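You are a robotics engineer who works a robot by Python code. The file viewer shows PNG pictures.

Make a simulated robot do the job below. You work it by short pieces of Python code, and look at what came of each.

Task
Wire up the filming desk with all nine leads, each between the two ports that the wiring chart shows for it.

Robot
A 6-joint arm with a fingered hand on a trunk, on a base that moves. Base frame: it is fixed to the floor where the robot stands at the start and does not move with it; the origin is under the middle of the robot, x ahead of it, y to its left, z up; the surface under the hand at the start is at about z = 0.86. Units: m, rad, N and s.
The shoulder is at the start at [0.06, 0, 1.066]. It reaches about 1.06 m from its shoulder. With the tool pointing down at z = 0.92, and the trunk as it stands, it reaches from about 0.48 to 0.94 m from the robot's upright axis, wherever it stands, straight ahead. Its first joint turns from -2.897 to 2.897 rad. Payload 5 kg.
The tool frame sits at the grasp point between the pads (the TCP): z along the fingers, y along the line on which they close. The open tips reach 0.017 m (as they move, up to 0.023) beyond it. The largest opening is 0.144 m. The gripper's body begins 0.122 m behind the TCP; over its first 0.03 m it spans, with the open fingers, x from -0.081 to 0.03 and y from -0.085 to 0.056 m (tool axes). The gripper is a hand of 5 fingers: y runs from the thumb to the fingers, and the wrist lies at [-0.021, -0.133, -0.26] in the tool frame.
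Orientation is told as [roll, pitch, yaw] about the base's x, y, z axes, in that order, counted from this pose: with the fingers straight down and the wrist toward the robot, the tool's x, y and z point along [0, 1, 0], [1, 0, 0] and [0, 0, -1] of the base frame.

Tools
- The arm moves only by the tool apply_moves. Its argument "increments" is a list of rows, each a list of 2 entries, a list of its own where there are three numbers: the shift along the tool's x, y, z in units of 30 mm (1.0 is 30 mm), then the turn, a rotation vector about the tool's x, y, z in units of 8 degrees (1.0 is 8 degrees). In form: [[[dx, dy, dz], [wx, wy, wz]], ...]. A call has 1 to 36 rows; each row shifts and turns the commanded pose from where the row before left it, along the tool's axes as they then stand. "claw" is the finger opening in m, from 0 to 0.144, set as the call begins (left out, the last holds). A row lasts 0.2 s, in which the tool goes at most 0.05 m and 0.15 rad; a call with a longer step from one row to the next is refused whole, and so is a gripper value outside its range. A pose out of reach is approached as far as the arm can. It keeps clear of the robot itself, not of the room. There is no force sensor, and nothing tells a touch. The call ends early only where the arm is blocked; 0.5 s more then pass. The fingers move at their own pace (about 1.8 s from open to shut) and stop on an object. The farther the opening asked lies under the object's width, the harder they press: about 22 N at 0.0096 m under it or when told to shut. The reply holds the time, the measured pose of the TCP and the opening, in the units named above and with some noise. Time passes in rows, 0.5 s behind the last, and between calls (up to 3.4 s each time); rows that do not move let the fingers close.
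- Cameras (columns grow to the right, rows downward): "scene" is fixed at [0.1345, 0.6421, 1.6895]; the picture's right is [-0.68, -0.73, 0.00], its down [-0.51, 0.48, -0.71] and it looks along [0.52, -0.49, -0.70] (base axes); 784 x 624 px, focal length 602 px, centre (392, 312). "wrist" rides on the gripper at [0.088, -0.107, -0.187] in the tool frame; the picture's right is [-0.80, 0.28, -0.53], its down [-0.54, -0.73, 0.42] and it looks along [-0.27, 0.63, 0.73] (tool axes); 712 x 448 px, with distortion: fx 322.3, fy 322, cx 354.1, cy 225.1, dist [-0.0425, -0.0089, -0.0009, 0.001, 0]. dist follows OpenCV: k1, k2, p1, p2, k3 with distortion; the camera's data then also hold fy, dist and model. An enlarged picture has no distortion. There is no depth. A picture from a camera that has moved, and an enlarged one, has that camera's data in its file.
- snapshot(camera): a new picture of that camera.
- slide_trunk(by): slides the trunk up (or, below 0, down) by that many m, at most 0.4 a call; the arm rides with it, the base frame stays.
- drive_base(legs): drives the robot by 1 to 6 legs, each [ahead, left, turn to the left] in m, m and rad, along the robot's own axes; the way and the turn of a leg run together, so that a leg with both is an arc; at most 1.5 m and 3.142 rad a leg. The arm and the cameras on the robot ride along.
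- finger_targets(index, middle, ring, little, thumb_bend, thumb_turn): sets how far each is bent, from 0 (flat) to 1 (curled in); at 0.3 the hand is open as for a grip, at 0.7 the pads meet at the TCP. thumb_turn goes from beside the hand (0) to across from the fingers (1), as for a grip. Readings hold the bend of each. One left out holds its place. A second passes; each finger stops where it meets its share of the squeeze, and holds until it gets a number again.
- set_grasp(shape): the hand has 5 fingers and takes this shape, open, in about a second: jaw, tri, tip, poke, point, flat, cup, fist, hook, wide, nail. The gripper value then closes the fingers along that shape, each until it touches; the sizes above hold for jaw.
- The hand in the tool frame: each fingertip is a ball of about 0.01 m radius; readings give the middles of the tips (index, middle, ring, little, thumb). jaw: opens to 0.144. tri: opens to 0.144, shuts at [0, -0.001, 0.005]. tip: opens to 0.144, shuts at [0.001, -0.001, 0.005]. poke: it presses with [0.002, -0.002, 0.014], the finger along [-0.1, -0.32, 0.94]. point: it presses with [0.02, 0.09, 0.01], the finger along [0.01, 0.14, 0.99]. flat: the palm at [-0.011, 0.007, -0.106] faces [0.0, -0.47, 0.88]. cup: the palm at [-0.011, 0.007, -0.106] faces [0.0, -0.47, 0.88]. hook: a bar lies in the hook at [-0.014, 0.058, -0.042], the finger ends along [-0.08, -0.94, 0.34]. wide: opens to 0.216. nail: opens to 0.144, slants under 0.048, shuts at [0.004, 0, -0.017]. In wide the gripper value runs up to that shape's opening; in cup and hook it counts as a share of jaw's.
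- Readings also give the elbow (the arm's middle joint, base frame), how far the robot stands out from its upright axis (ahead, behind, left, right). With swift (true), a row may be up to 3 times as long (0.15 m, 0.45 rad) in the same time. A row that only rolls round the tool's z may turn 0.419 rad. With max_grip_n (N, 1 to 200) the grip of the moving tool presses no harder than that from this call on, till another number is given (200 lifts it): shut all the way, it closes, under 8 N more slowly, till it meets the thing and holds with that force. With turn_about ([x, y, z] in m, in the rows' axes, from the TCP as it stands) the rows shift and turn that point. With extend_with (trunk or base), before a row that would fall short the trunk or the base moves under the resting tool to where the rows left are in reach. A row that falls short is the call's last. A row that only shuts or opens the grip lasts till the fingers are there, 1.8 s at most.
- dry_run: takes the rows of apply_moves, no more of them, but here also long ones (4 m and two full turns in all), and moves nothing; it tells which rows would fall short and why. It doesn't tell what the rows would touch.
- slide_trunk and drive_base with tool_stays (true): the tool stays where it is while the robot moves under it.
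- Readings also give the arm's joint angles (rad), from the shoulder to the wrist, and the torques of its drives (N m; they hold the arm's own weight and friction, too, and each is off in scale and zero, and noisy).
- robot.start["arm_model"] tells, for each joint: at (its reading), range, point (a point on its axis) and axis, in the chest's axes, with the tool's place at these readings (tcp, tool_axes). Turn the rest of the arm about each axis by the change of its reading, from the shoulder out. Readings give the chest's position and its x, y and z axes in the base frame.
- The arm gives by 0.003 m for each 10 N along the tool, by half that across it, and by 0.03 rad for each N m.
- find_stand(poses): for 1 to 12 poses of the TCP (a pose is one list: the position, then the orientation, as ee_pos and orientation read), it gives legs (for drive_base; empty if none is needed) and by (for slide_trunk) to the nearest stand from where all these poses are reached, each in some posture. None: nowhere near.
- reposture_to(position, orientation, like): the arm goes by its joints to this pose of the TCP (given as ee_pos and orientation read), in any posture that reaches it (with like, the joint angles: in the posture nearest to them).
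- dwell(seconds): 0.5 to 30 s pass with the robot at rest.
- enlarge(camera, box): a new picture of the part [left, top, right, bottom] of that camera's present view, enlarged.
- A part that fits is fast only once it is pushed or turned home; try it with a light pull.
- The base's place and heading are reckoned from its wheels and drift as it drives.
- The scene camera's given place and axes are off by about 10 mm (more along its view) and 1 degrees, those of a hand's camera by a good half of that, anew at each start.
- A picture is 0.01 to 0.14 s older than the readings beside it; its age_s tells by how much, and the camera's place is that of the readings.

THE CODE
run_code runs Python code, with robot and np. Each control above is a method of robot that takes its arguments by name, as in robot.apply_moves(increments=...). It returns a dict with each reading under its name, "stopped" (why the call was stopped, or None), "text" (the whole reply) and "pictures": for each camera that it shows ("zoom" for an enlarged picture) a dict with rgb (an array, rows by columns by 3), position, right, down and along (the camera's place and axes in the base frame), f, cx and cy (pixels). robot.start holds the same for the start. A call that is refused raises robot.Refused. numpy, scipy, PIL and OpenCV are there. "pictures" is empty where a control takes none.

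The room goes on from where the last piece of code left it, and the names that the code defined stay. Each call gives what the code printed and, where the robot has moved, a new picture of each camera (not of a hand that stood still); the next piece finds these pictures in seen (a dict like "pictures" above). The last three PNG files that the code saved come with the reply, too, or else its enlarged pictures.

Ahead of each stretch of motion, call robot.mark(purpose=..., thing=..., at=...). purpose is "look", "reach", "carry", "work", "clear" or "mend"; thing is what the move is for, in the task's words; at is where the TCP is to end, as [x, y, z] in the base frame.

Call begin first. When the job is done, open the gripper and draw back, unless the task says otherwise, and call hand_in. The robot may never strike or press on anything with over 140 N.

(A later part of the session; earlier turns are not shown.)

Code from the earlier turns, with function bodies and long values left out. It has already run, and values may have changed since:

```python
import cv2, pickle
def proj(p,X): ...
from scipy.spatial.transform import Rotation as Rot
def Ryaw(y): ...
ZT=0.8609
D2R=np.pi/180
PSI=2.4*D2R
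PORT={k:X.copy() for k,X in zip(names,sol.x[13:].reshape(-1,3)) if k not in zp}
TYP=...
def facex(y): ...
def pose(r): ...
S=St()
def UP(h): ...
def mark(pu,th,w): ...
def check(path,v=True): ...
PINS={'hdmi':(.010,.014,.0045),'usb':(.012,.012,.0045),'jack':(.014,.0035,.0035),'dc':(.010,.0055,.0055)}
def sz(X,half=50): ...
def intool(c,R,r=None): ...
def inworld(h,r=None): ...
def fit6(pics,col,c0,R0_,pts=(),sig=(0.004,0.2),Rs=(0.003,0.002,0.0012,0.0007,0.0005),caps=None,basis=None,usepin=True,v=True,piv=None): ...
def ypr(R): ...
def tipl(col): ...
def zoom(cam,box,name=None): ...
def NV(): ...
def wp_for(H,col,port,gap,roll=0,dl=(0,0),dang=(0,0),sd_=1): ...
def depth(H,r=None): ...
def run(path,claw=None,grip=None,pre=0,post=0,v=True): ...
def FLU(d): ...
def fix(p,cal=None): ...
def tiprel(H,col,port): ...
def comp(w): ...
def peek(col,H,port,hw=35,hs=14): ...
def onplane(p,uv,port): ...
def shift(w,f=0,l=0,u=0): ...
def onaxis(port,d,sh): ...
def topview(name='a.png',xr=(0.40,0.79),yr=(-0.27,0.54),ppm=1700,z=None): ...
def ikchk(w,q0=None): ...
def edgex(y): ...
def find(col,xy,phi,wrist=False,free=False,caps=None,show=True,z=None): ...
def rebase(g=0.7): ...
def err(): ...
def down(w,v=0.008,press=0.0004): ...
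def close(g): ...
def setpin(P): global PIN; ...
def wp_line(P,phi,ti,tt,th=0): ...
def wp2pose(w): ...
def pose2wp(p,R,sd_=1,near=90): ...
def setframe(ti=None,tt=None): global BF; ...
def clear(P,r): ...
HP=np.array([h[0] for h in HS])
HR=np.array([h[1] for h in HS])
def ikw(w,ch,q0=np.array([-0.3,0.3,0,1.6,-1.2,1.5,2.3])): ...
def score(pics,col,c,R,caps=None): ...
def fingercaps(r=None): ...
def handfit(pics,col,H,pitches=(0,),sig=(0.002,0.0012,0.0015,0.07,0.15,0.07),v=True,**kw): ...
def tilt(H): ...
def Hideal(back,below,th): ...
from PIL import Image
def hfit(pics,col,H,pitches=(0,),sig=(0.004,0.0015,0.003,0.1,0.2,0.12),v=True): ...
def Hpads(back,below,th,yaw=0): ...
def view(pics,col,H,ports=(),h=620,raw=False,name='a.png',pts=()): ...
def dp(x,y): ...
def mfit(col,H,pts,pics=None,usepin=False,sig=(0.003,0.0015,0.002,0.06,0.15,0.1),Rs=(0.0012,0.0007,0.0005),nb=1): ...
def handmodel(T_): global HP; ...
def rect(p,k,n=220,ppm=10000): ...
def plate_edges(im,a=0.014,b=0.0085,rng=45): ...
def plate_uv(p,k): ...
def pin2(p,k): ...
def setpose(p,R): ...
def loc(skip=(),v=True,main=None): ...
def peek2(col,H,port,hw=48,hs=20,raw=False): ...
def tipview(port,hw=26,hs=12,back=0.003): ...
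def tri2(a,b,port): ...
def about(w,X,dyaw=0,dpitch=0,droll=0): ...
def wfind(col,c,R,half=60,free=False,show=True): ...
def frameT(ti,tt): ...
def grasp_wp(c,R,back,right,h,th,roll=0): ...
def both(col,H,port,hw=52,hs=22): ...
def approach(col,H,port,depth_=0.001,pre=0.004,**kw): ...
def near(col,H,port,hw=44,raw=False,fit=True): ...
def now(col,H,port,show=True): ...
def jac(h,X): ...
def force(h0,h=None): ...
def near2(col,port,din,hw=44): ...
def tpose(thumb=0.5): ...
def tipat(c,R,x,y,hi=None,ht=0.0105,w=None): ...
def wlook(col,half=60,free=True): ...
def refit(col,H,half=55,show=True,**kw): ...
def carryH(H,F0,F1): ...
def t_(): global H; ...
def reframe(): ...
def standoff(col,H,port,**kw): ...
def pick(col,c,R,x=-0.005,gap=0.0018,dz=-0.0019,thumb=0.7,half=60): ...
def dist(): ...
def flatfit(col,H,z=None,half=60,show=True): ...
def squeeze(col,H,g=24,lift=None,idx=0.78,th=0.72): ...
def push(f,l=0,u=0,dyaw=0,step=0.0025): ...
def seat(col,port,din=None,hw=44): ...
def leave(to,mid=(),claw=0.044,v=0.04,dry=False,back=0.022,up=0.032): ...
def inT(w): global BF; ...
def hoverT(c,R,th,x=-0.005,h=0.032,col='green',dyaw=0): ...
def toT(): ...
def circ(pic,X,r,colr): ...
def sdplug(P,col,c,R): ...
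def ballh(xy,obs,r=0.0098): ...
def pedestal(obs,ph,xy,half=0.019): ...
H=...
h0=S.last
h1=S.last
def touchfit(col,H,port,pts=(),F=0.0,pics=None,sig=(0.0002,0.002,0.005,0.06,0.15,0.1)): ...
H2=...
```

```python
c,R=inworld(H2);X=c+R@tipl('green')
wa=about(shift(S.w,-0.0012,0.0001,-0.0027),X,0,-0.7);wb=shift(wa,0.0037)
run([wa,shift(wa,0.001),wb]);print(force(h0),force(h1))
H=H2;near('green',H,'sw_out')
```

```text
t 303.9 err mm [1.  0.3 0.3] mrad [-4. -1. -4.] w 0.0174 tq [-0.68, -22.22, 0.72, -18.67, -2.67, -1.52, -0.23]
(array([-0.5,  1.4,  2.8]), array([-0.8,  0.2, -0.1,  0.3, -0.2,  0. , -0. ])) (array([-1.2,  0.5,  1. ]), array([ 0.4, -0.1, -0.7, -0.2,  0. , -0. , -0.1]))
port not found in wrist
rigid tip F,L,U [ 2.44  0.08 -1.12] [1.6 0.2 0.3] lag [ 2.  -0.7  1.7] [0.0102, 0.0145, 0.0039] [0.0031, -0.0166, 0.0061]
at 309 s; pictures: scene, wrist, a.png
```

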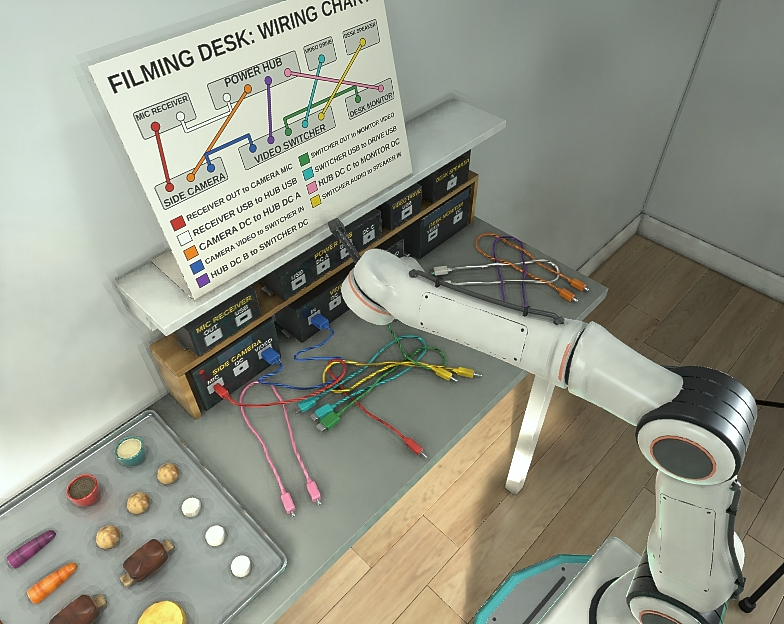

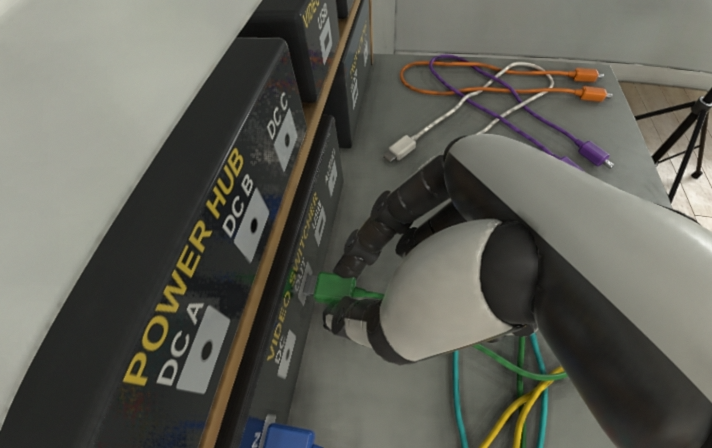

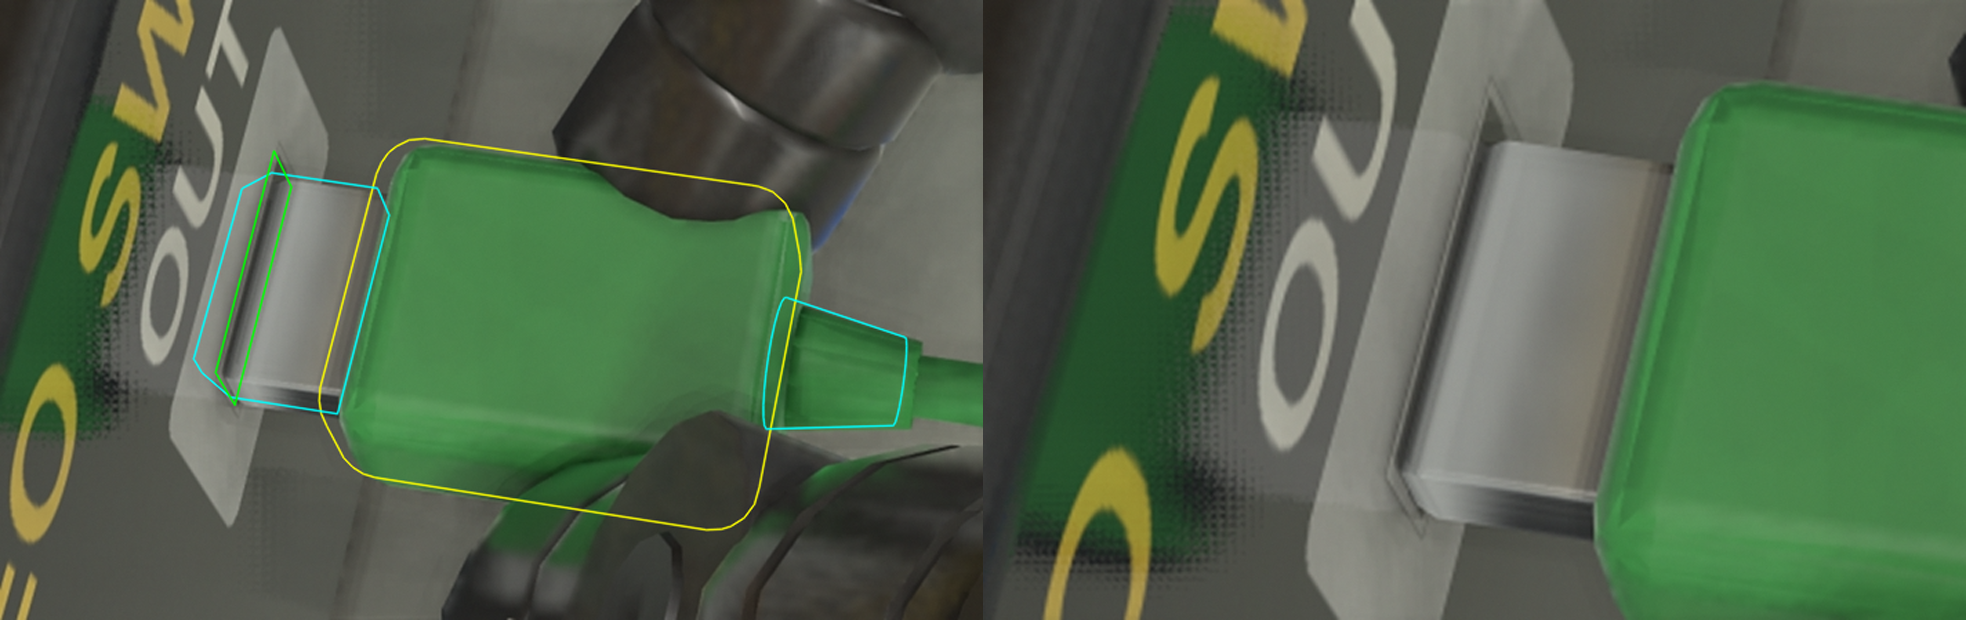

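```python
h1=h0;push(0.009,0.0004,0.0003,-1.0);print(S.last['fingertips'][0],S.last['fingertips'][4]);Hs=seat('green','sw_out')
```

```text
t 313.7 err mm [-0.6  0.3  0.3] mrad [ 2. -1. -9.] w 0.0174 tq [-1.25, -21.17, 0.42, -20.9, -3.01, -3.03, 0.02]
force F,L,U [7.1 1.8 3. ] [-0.8  0.6 -0.4 -0.  -0.1  0.1  0. ]
[0.0105, 0.0163, 0.0044] [0.0008, -0.0158, 0.0044]
in by 4.1 of 9.3 L,U [-0.02 -0.03] yaw -2.6 pitch -0.3 score 0.65 lag [-1.4 -1.1  0.9]
tips in plug frame (mm) [[-1.3, -16.1, -4.4], [-6.0, 17.1, -4.3]]
at 314 s; pictures: scene, wrist, a.png
```

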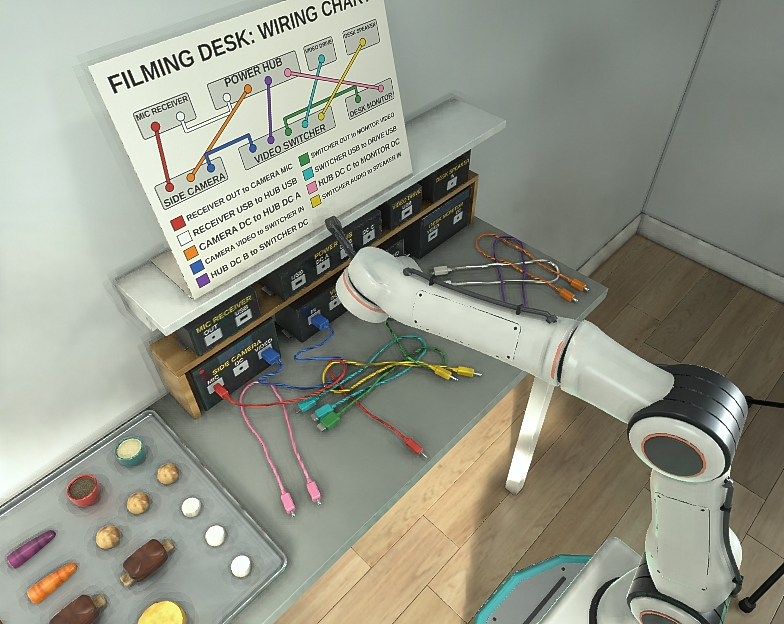

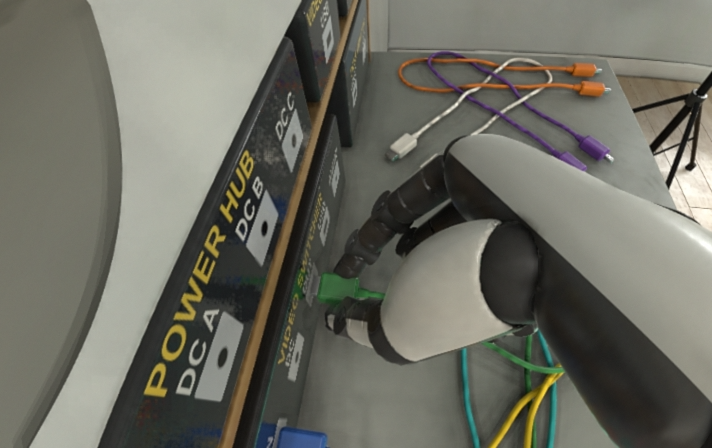

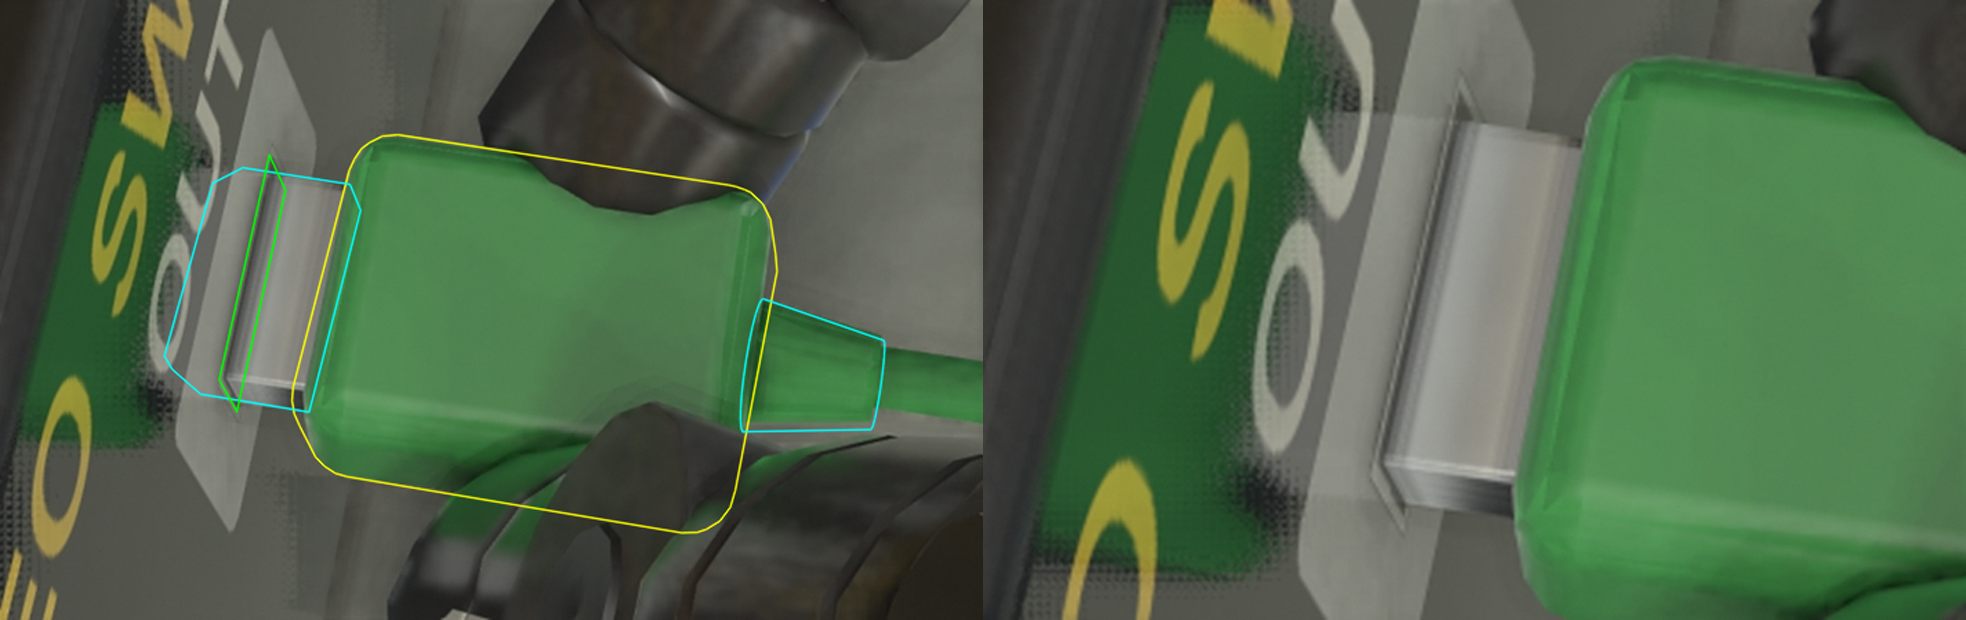

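```python
def seat2(col,port,din,pts=(),pics=None,show=True,sp=0.15,sy=0.06):
    pics=pics or S.pics;L=0.014+PINS[TYP[col]][0];out=[]
    P=[(dp(*uv)[0],np.array(X)/1000,dp(*uv)[1]) for X,uv in pts]
    for p0 in(-6,-3,0,3,6):
        R=Ryaw(PSI)@Rot.from_euler('yx',[p0*D2R,0 if TYP[col] in('hdmi','usb') else S.roll*D2R]).as_matrix();c=PORT[port]+R@np.array([din-L,0,0])
        c,R=fit6(pics,col,c,R,pts=P,sig=(0.002,0.0005,0.0004,0.03,sp,sy),piv=np.array([L-din,0,0]),usepin=False,v=False,Rs=(0.0015,0.001,0.0006,0.0004));out.append((score(pics,col,c,R),c,R))
    print([(round(float(o[0]),2),ypr(o[2]).tolist()) for o in out])
    _,c,R=max(out,key=lambda o:o[0]);Hs=intool(c,R);t,y=tiprel(Hs,col,port);print('tip',t,'yaw %.1f pitch %.1f roll %.1f'%(y[0]-PSI/D2R,y[1],y[2]),'mid L,U',(1000*FLU(c-PORT[port]))[1:].round(1));depth(Hs)
    if show: view(pics,col,Hs,[port])
    return Hs
view(S.pics,'green',Hs,['sw_out']);Hs=seat2('green','sw_out',0.0037,[((-22,0,0),(878,383))])
```

```text
[(0.6, [2.0, -6.0, 0.0]), (0.6, [2.1, -6.4, 0.0]), (0.6, [1.9, -5.9, 0.0]), (0.6, [1.7, -5.3, 0.0]), (0.59, [1.4, -4.2, -0.0])]
tip [4.22 0.13 0.42] yaw -0.3 pitch -6.4 roll 0.0 mid L,U [ 0.3 -2.2]
tips in plug frame (mm) [[-2.4, -15.2, -2.0], [-5.8, 18.1, -1.6]]
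at 314 s; pictures: a.png
```

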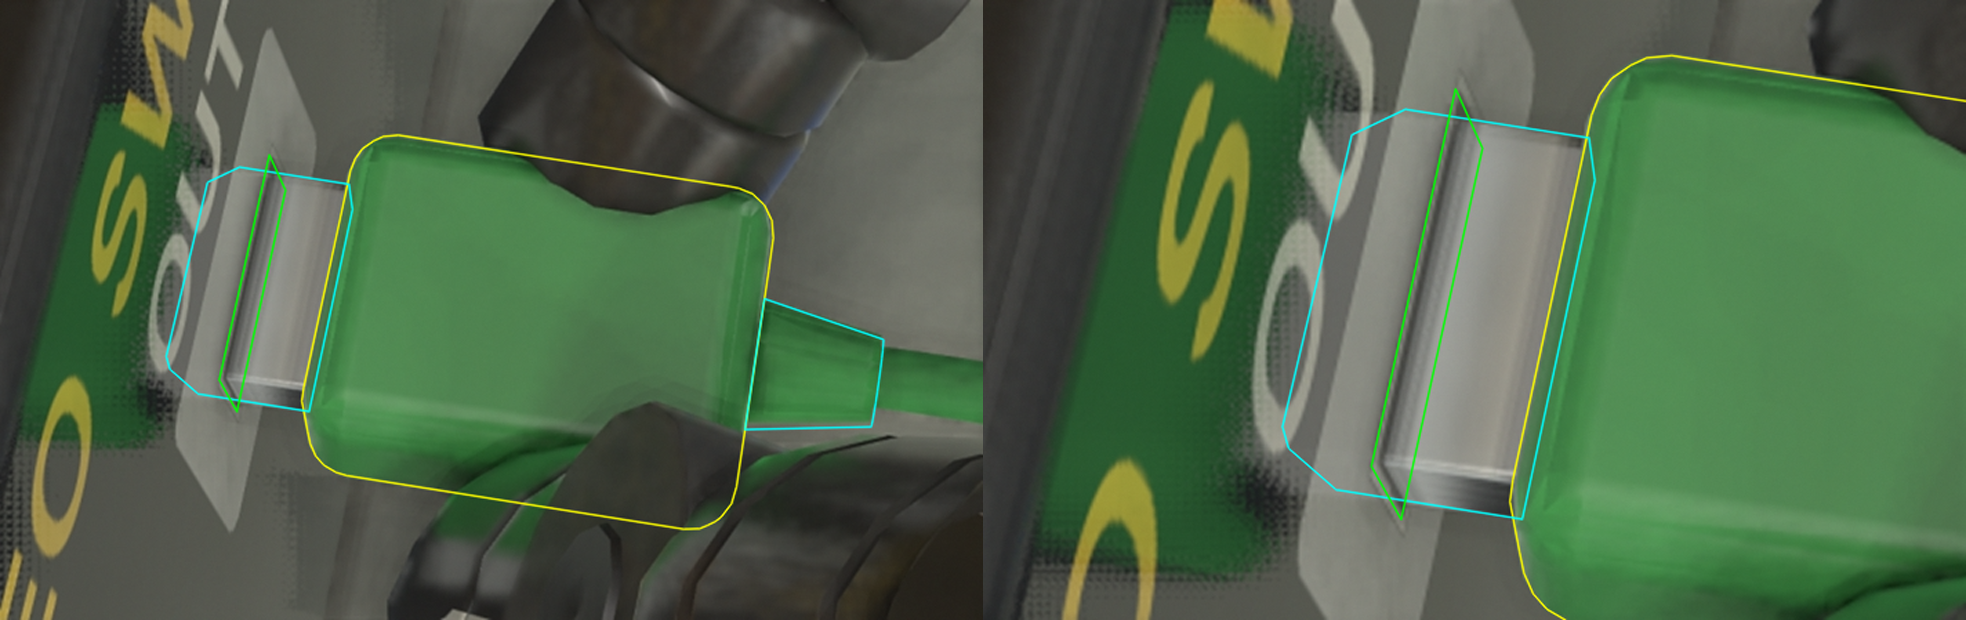

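```python
check([shift(S.w,0.009,0,0.002)])
run([shift(S.w,0.0003,0.0001,0.0012)]+[shift(S.w,f,0.0004,0.002)+np.array([0,0,0,-f*180,0,0,0]) for f in(0.0015,0.0035,0.0055)]);print(force(h1),S.last['fingertips'][0],S.last['fingertips'][4])
Hs=seat('green','sw_out')
```

```text
rows 1 clear rack/shelf/chart/table [-0.003  0.007  0.005  0.044] [(0, 1), (0, 18), (0, 18), (0, 2)] lim 1.08 q6 1.40 dq 0.04 err 0.0000 [-0.22  0.23  1.46 -1.1   1.4   1.92]
t 314.9 err mm [-2.5 -2.8 -0.4] mrad [-2. -1. -8.] w 0.0174 tq [-1.72, -21.42, 0.71, -20.61, -2.92, -3.67, -0.02]
(array([9.7, 2.7, 2.5]), array([-0.6, -0.2, -0.1,  0.6, -0.1, -0. , -0. ])) [0.0103, 0.0164, 0.0048] [-0.0002, -0.0153, 0.0059]
in by 7.2 of 9.3 L,U [-0.12  0.  ] yaw 1.3 pitch 0.0 score 0.52 lag [-2.6 -2.7  0.3]
tips in plug frame (mm) [[-1.3, -15.5, -3.4], [-3.2, 17.9, -4.9]]
at 315 s; pictures: scene, wrist, a.png
```

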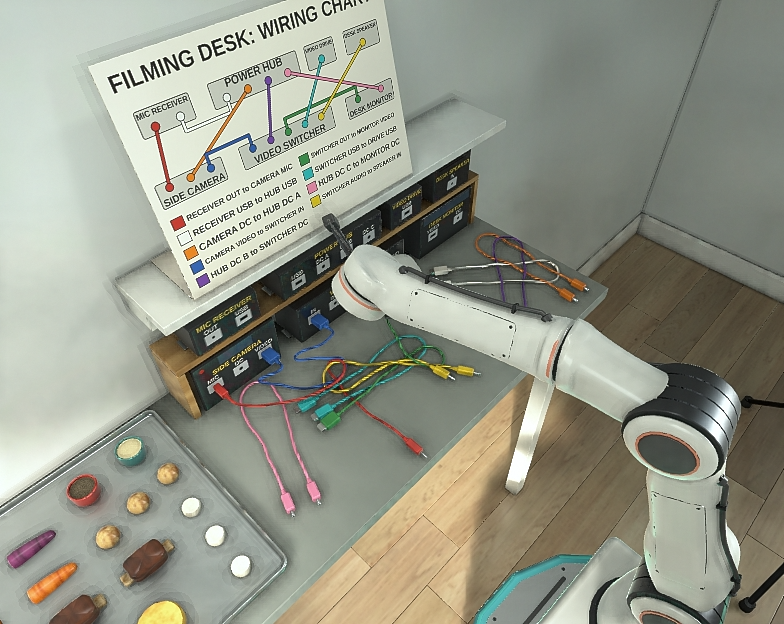

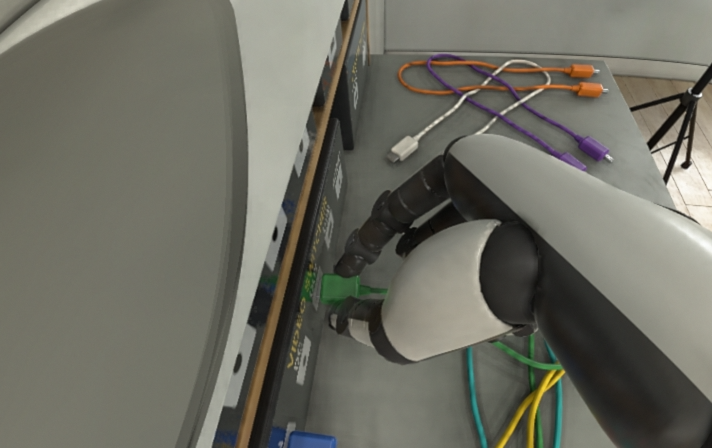

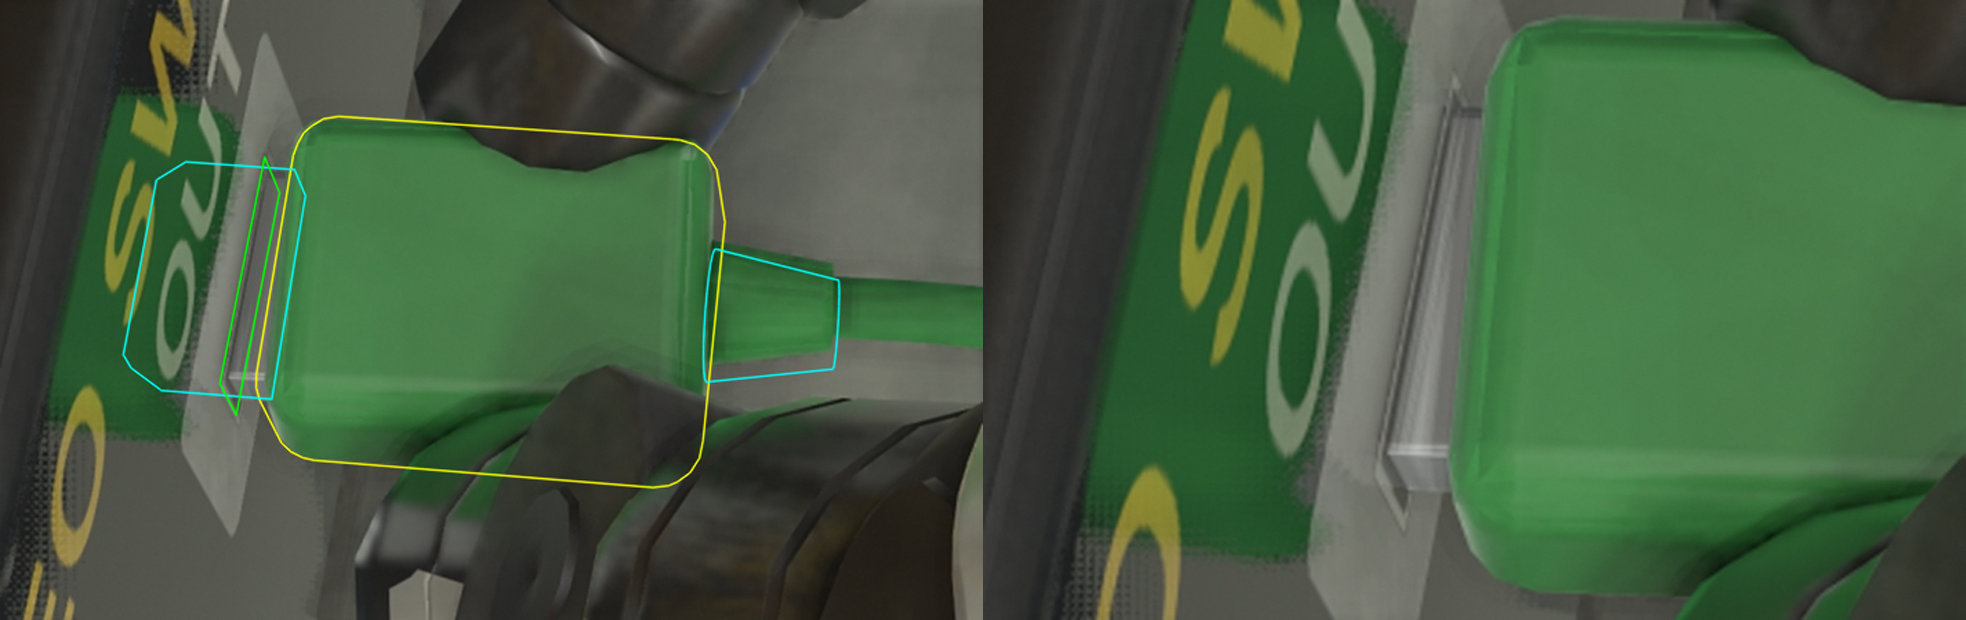

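```python
push(0.0042,0.0016,-0.0002,-1.0,step=0.0021);print(S.last['fingertips'][0],S.last['fingertips'][4]);Hs=seat('green','sw_out',din=0.009)
```

```text
t 315.6 err mm [-4.  -1.6  0.5] mrad [ -4.   1. -15.] w 0.0174 tq [-2.51, -20.48, 0.54, -20.94, -3.31, -4.22, 0.03]
force F,L,U [12.9  2.5  2.3] [-1.5  0.2 -0.3  0.8 -0.3  0.  -0.1]
[0.01, 0.0169, 0.0053] [-0.0005, -0.0145, 0.0056]
in by 8.9 of 9.3 L,U [-0.04 -0.02] yaw -0.7 pitch -0.1 score 0.44 lag [-4.5 -2.6  0.8]
tips in plug frame (mm) [[-0.5, -15.2, -3.7], [-3.6, 17.7, -4.7]]
at 316 s; pictures: scene, wrist, a.png
```

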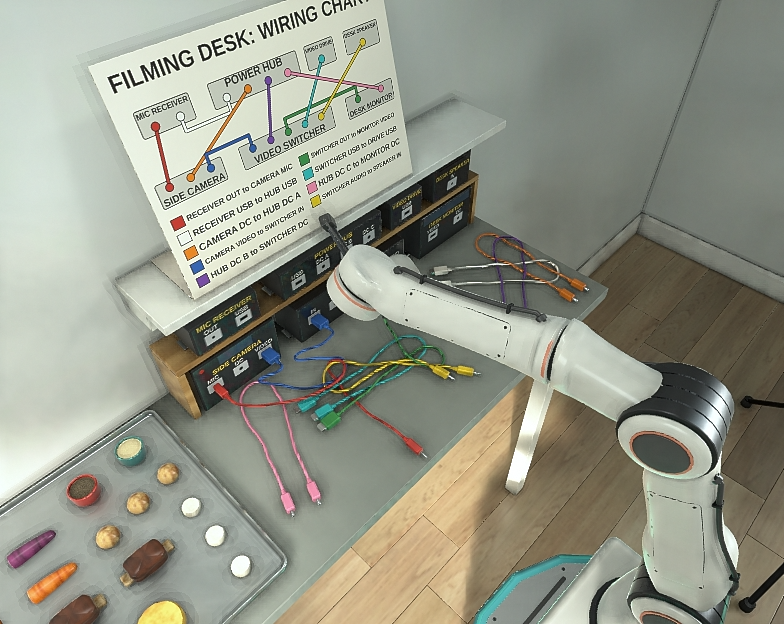

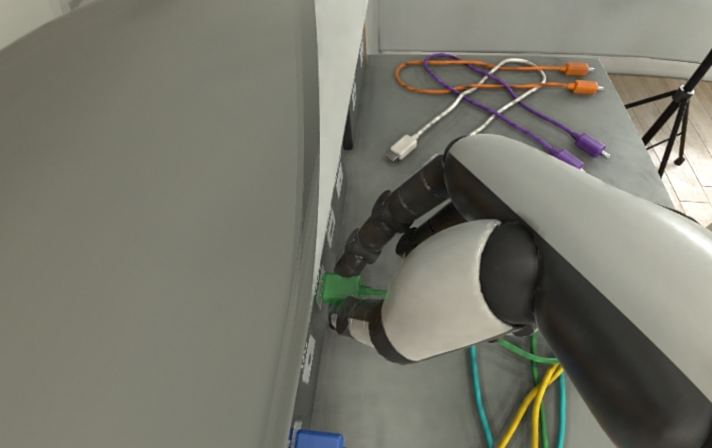

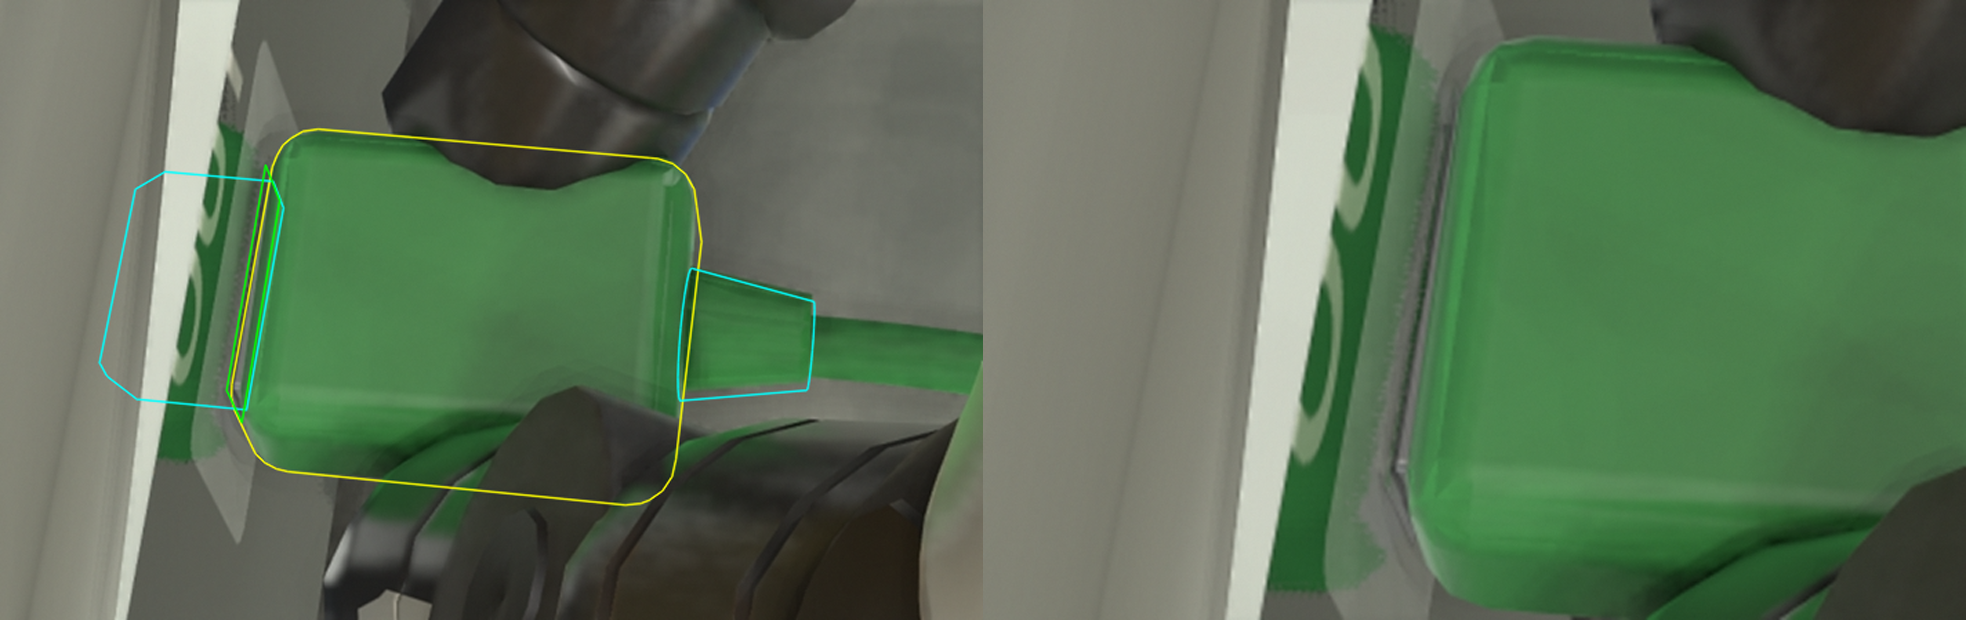

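```python
p,R=pose(S.last);cam=p+R@np.array([0.088,-0.107,-0.187]);print('cam d %.3f z %.3f'%(facex(cam[1])-cam[0],cam[2]),clear(p+HP@R.T,HR).min(0).round(3))
push(0.002,0.0002,0.0);Hs=seat('green','sw_out',din=0.009);Image.open('a.png').save('b.png')
push(-0.0125,-0.0012,0,1.0,step=0.0065);print(S.last['fingertips'][0],S.last['fingertips'][4]);Hs=seat('green','sw_out',din=0.009)
```

```text
cam d 0.046 z 1.123 [0.    0.007 0.005 0.033]
t 316.1 err mm [-4.9 -2.4  0.7] mrad [ -3.   3. -14.] w 0.0178 tq [-0.78, -19.74, 1.16, -20.94, -3.27, -4.42, 0.02]
force F,L,U [14.7  1.2  1. ] [-0.5 -0.1  0.3  0.4 -0.1 -0.  -0.1]
in by 9.2 of 9.3 L,U [-0.16  0.01] yaw -1.9 pitch -0.2 score 0.13 lag [-5.  -2.2  0.7]
tips in plug frame (mm) [[0.9, -15.0, -3.8], [-4.2, 17.1, -4.0]]
t 317.0 err mm [4.4 0.1 0.5] mrad [-1.  0. -5.] w 0.0179 tq [0.33, -22.91, 0.69, -15.91, -2.21, -0.12, -0.42]
force F,L,U [-6.9  0.6  1.4] [-0.4 -0.7 -0.2  0.8 -0.1 -0.1  0. ]
[0.0107, 0.0167, 0.0043] [0.0022, -0.0154, 0.0051]
in by 9.1 of 9.3 L,U [-0.07 -0.02] yaw -2.1 pitch -0.2 score 0.51 lag [ 4.7 -0.7  0.4]
tips in plug frame (mm) [[-1.3, -14.8, -2.8], [-3.9, 18.3, -2.9]]
at 317 s; pictures: scene, wrist, b.png, a.png
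```

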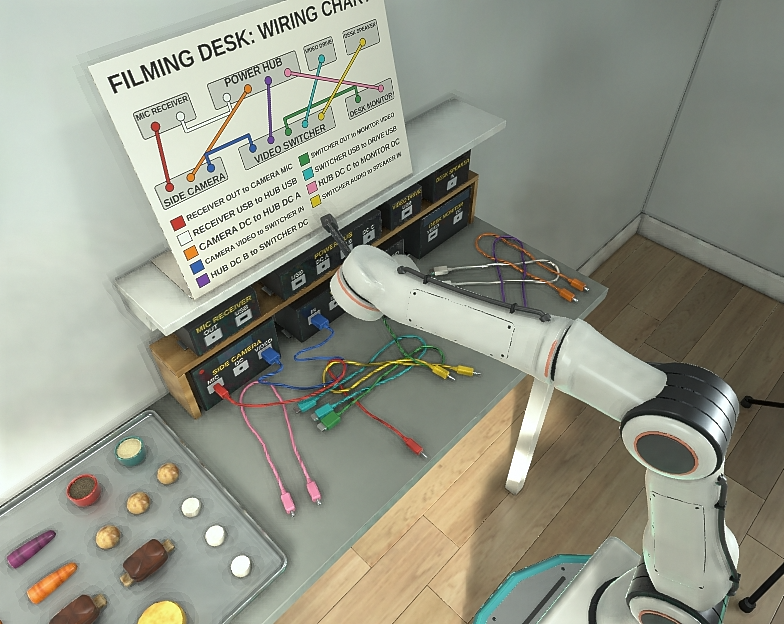

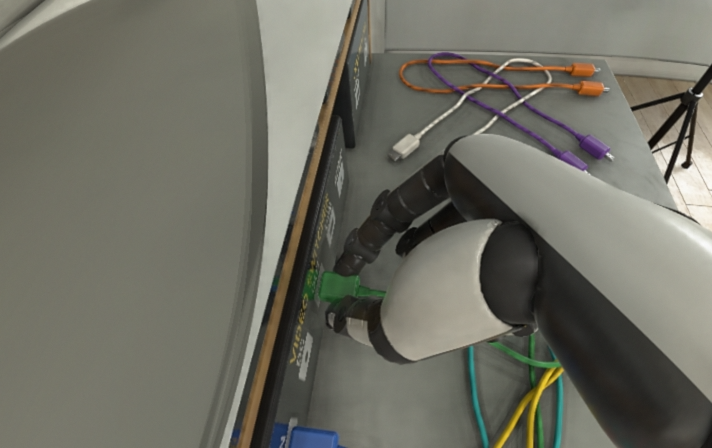

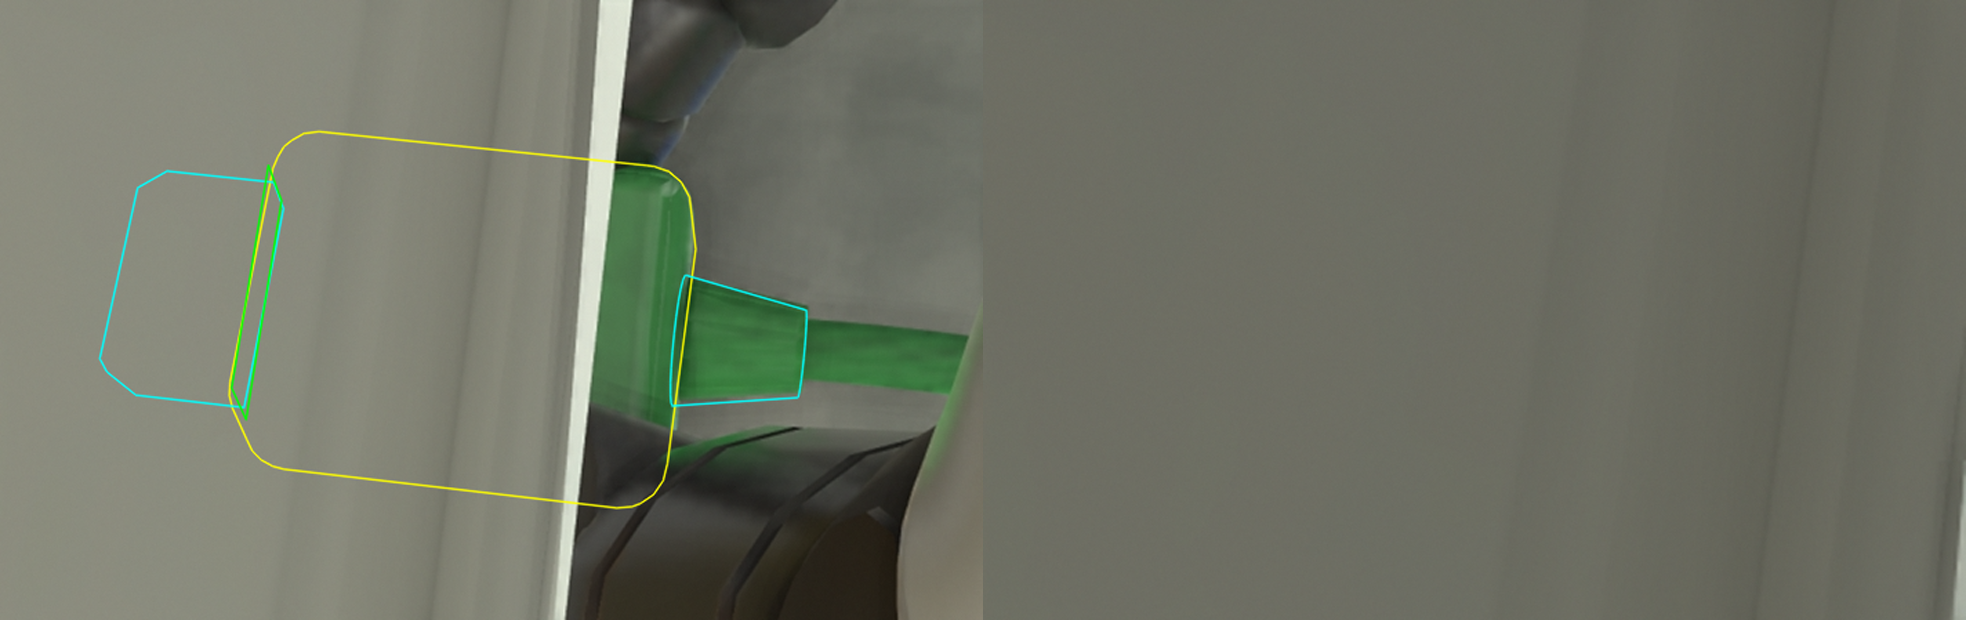

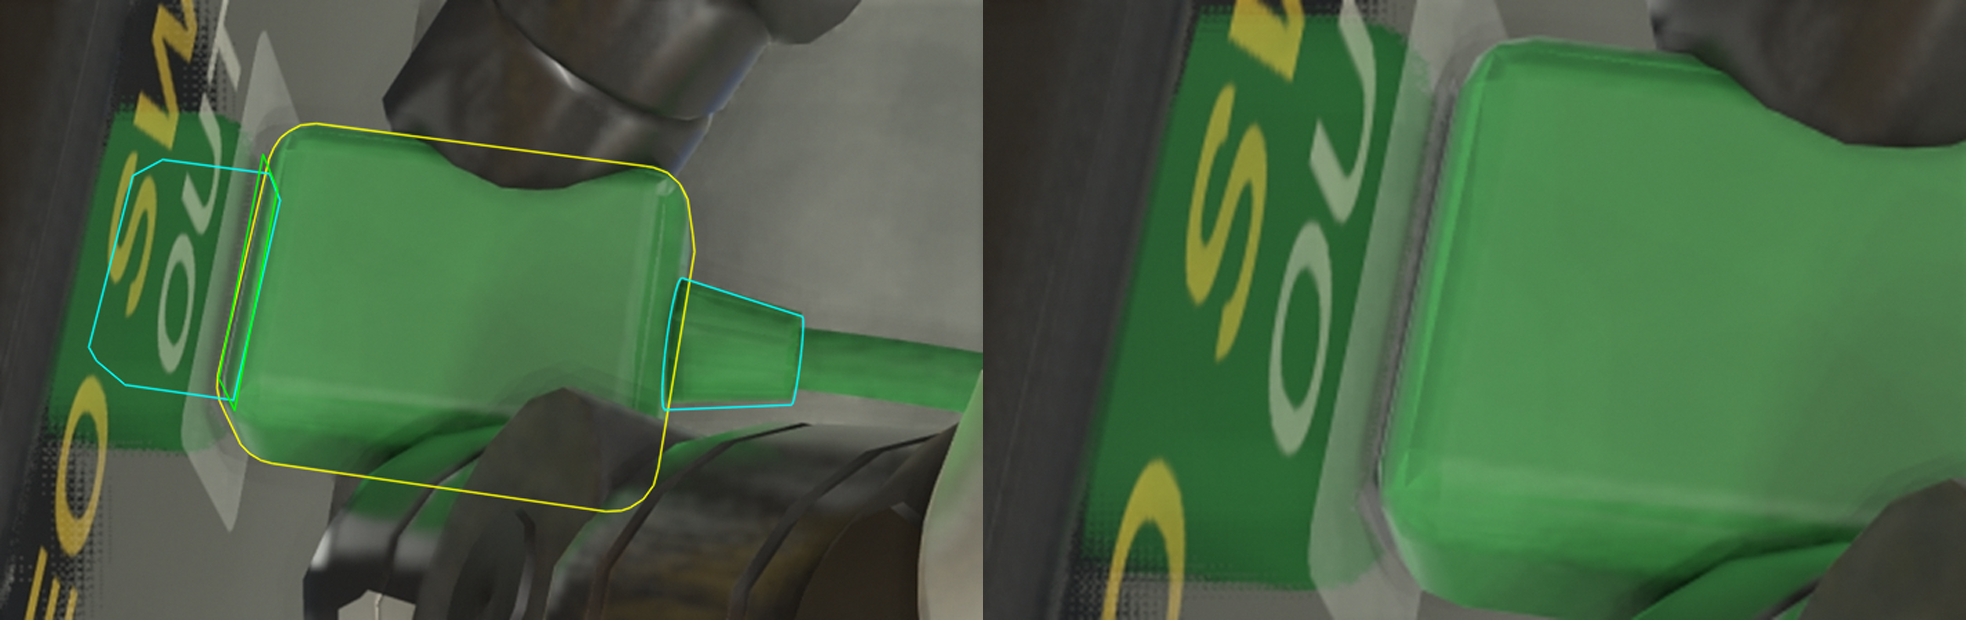

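```python
topview('a.png',xr=(0.40,0.78),yr=(0.0,0.54),ppm=2600)
```

```text
at 317 s; pictures: a.png
```

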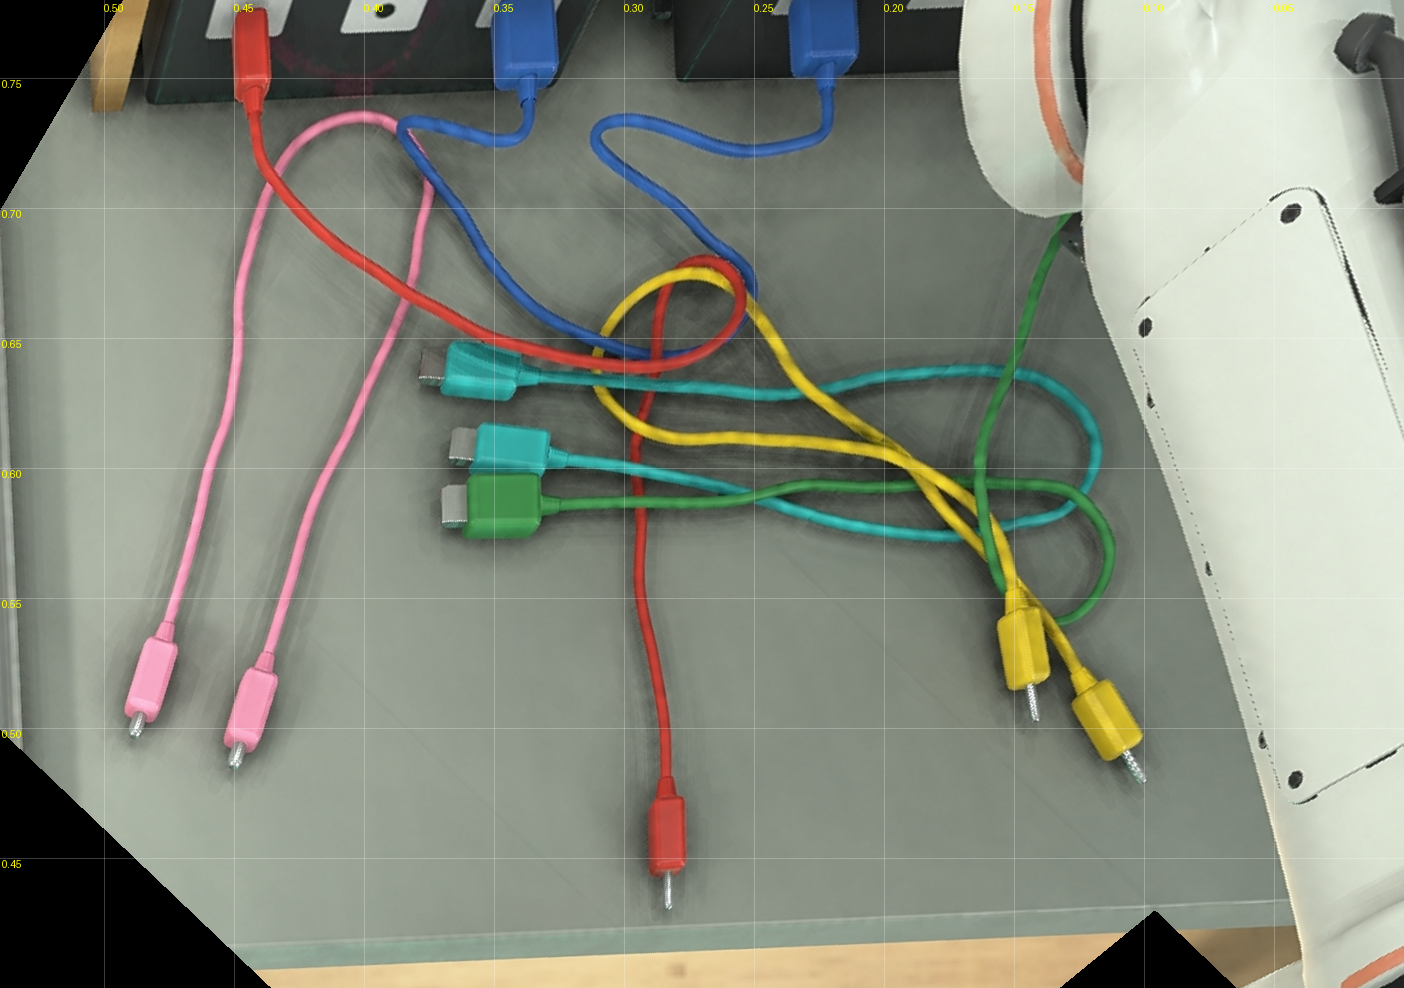

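```python
a=sz(np.r_[0.645,0.28,ZT+0.008],38);b=sz(np.r_[0.56,0.15,ZT+0.012],42)
Image.fromarray(cv2.resize(a['rgb'],None,fx=1.6,fy=1.6,interpolation=cv2.INTER_CUBIC)).save('a.png');Image.fromarray(cv2.resize(b['rgb'],None,fx=1.6,fy=1.6,interpolation=cv2.INTER_CUBIC)).save('b.png')
z=zoom('wrist',[430,320,610,448]);Image.fromarray(z['rgb']).save('c.png')
```

```text
at 317 s; pictures: a.png, b.png, c.png
```

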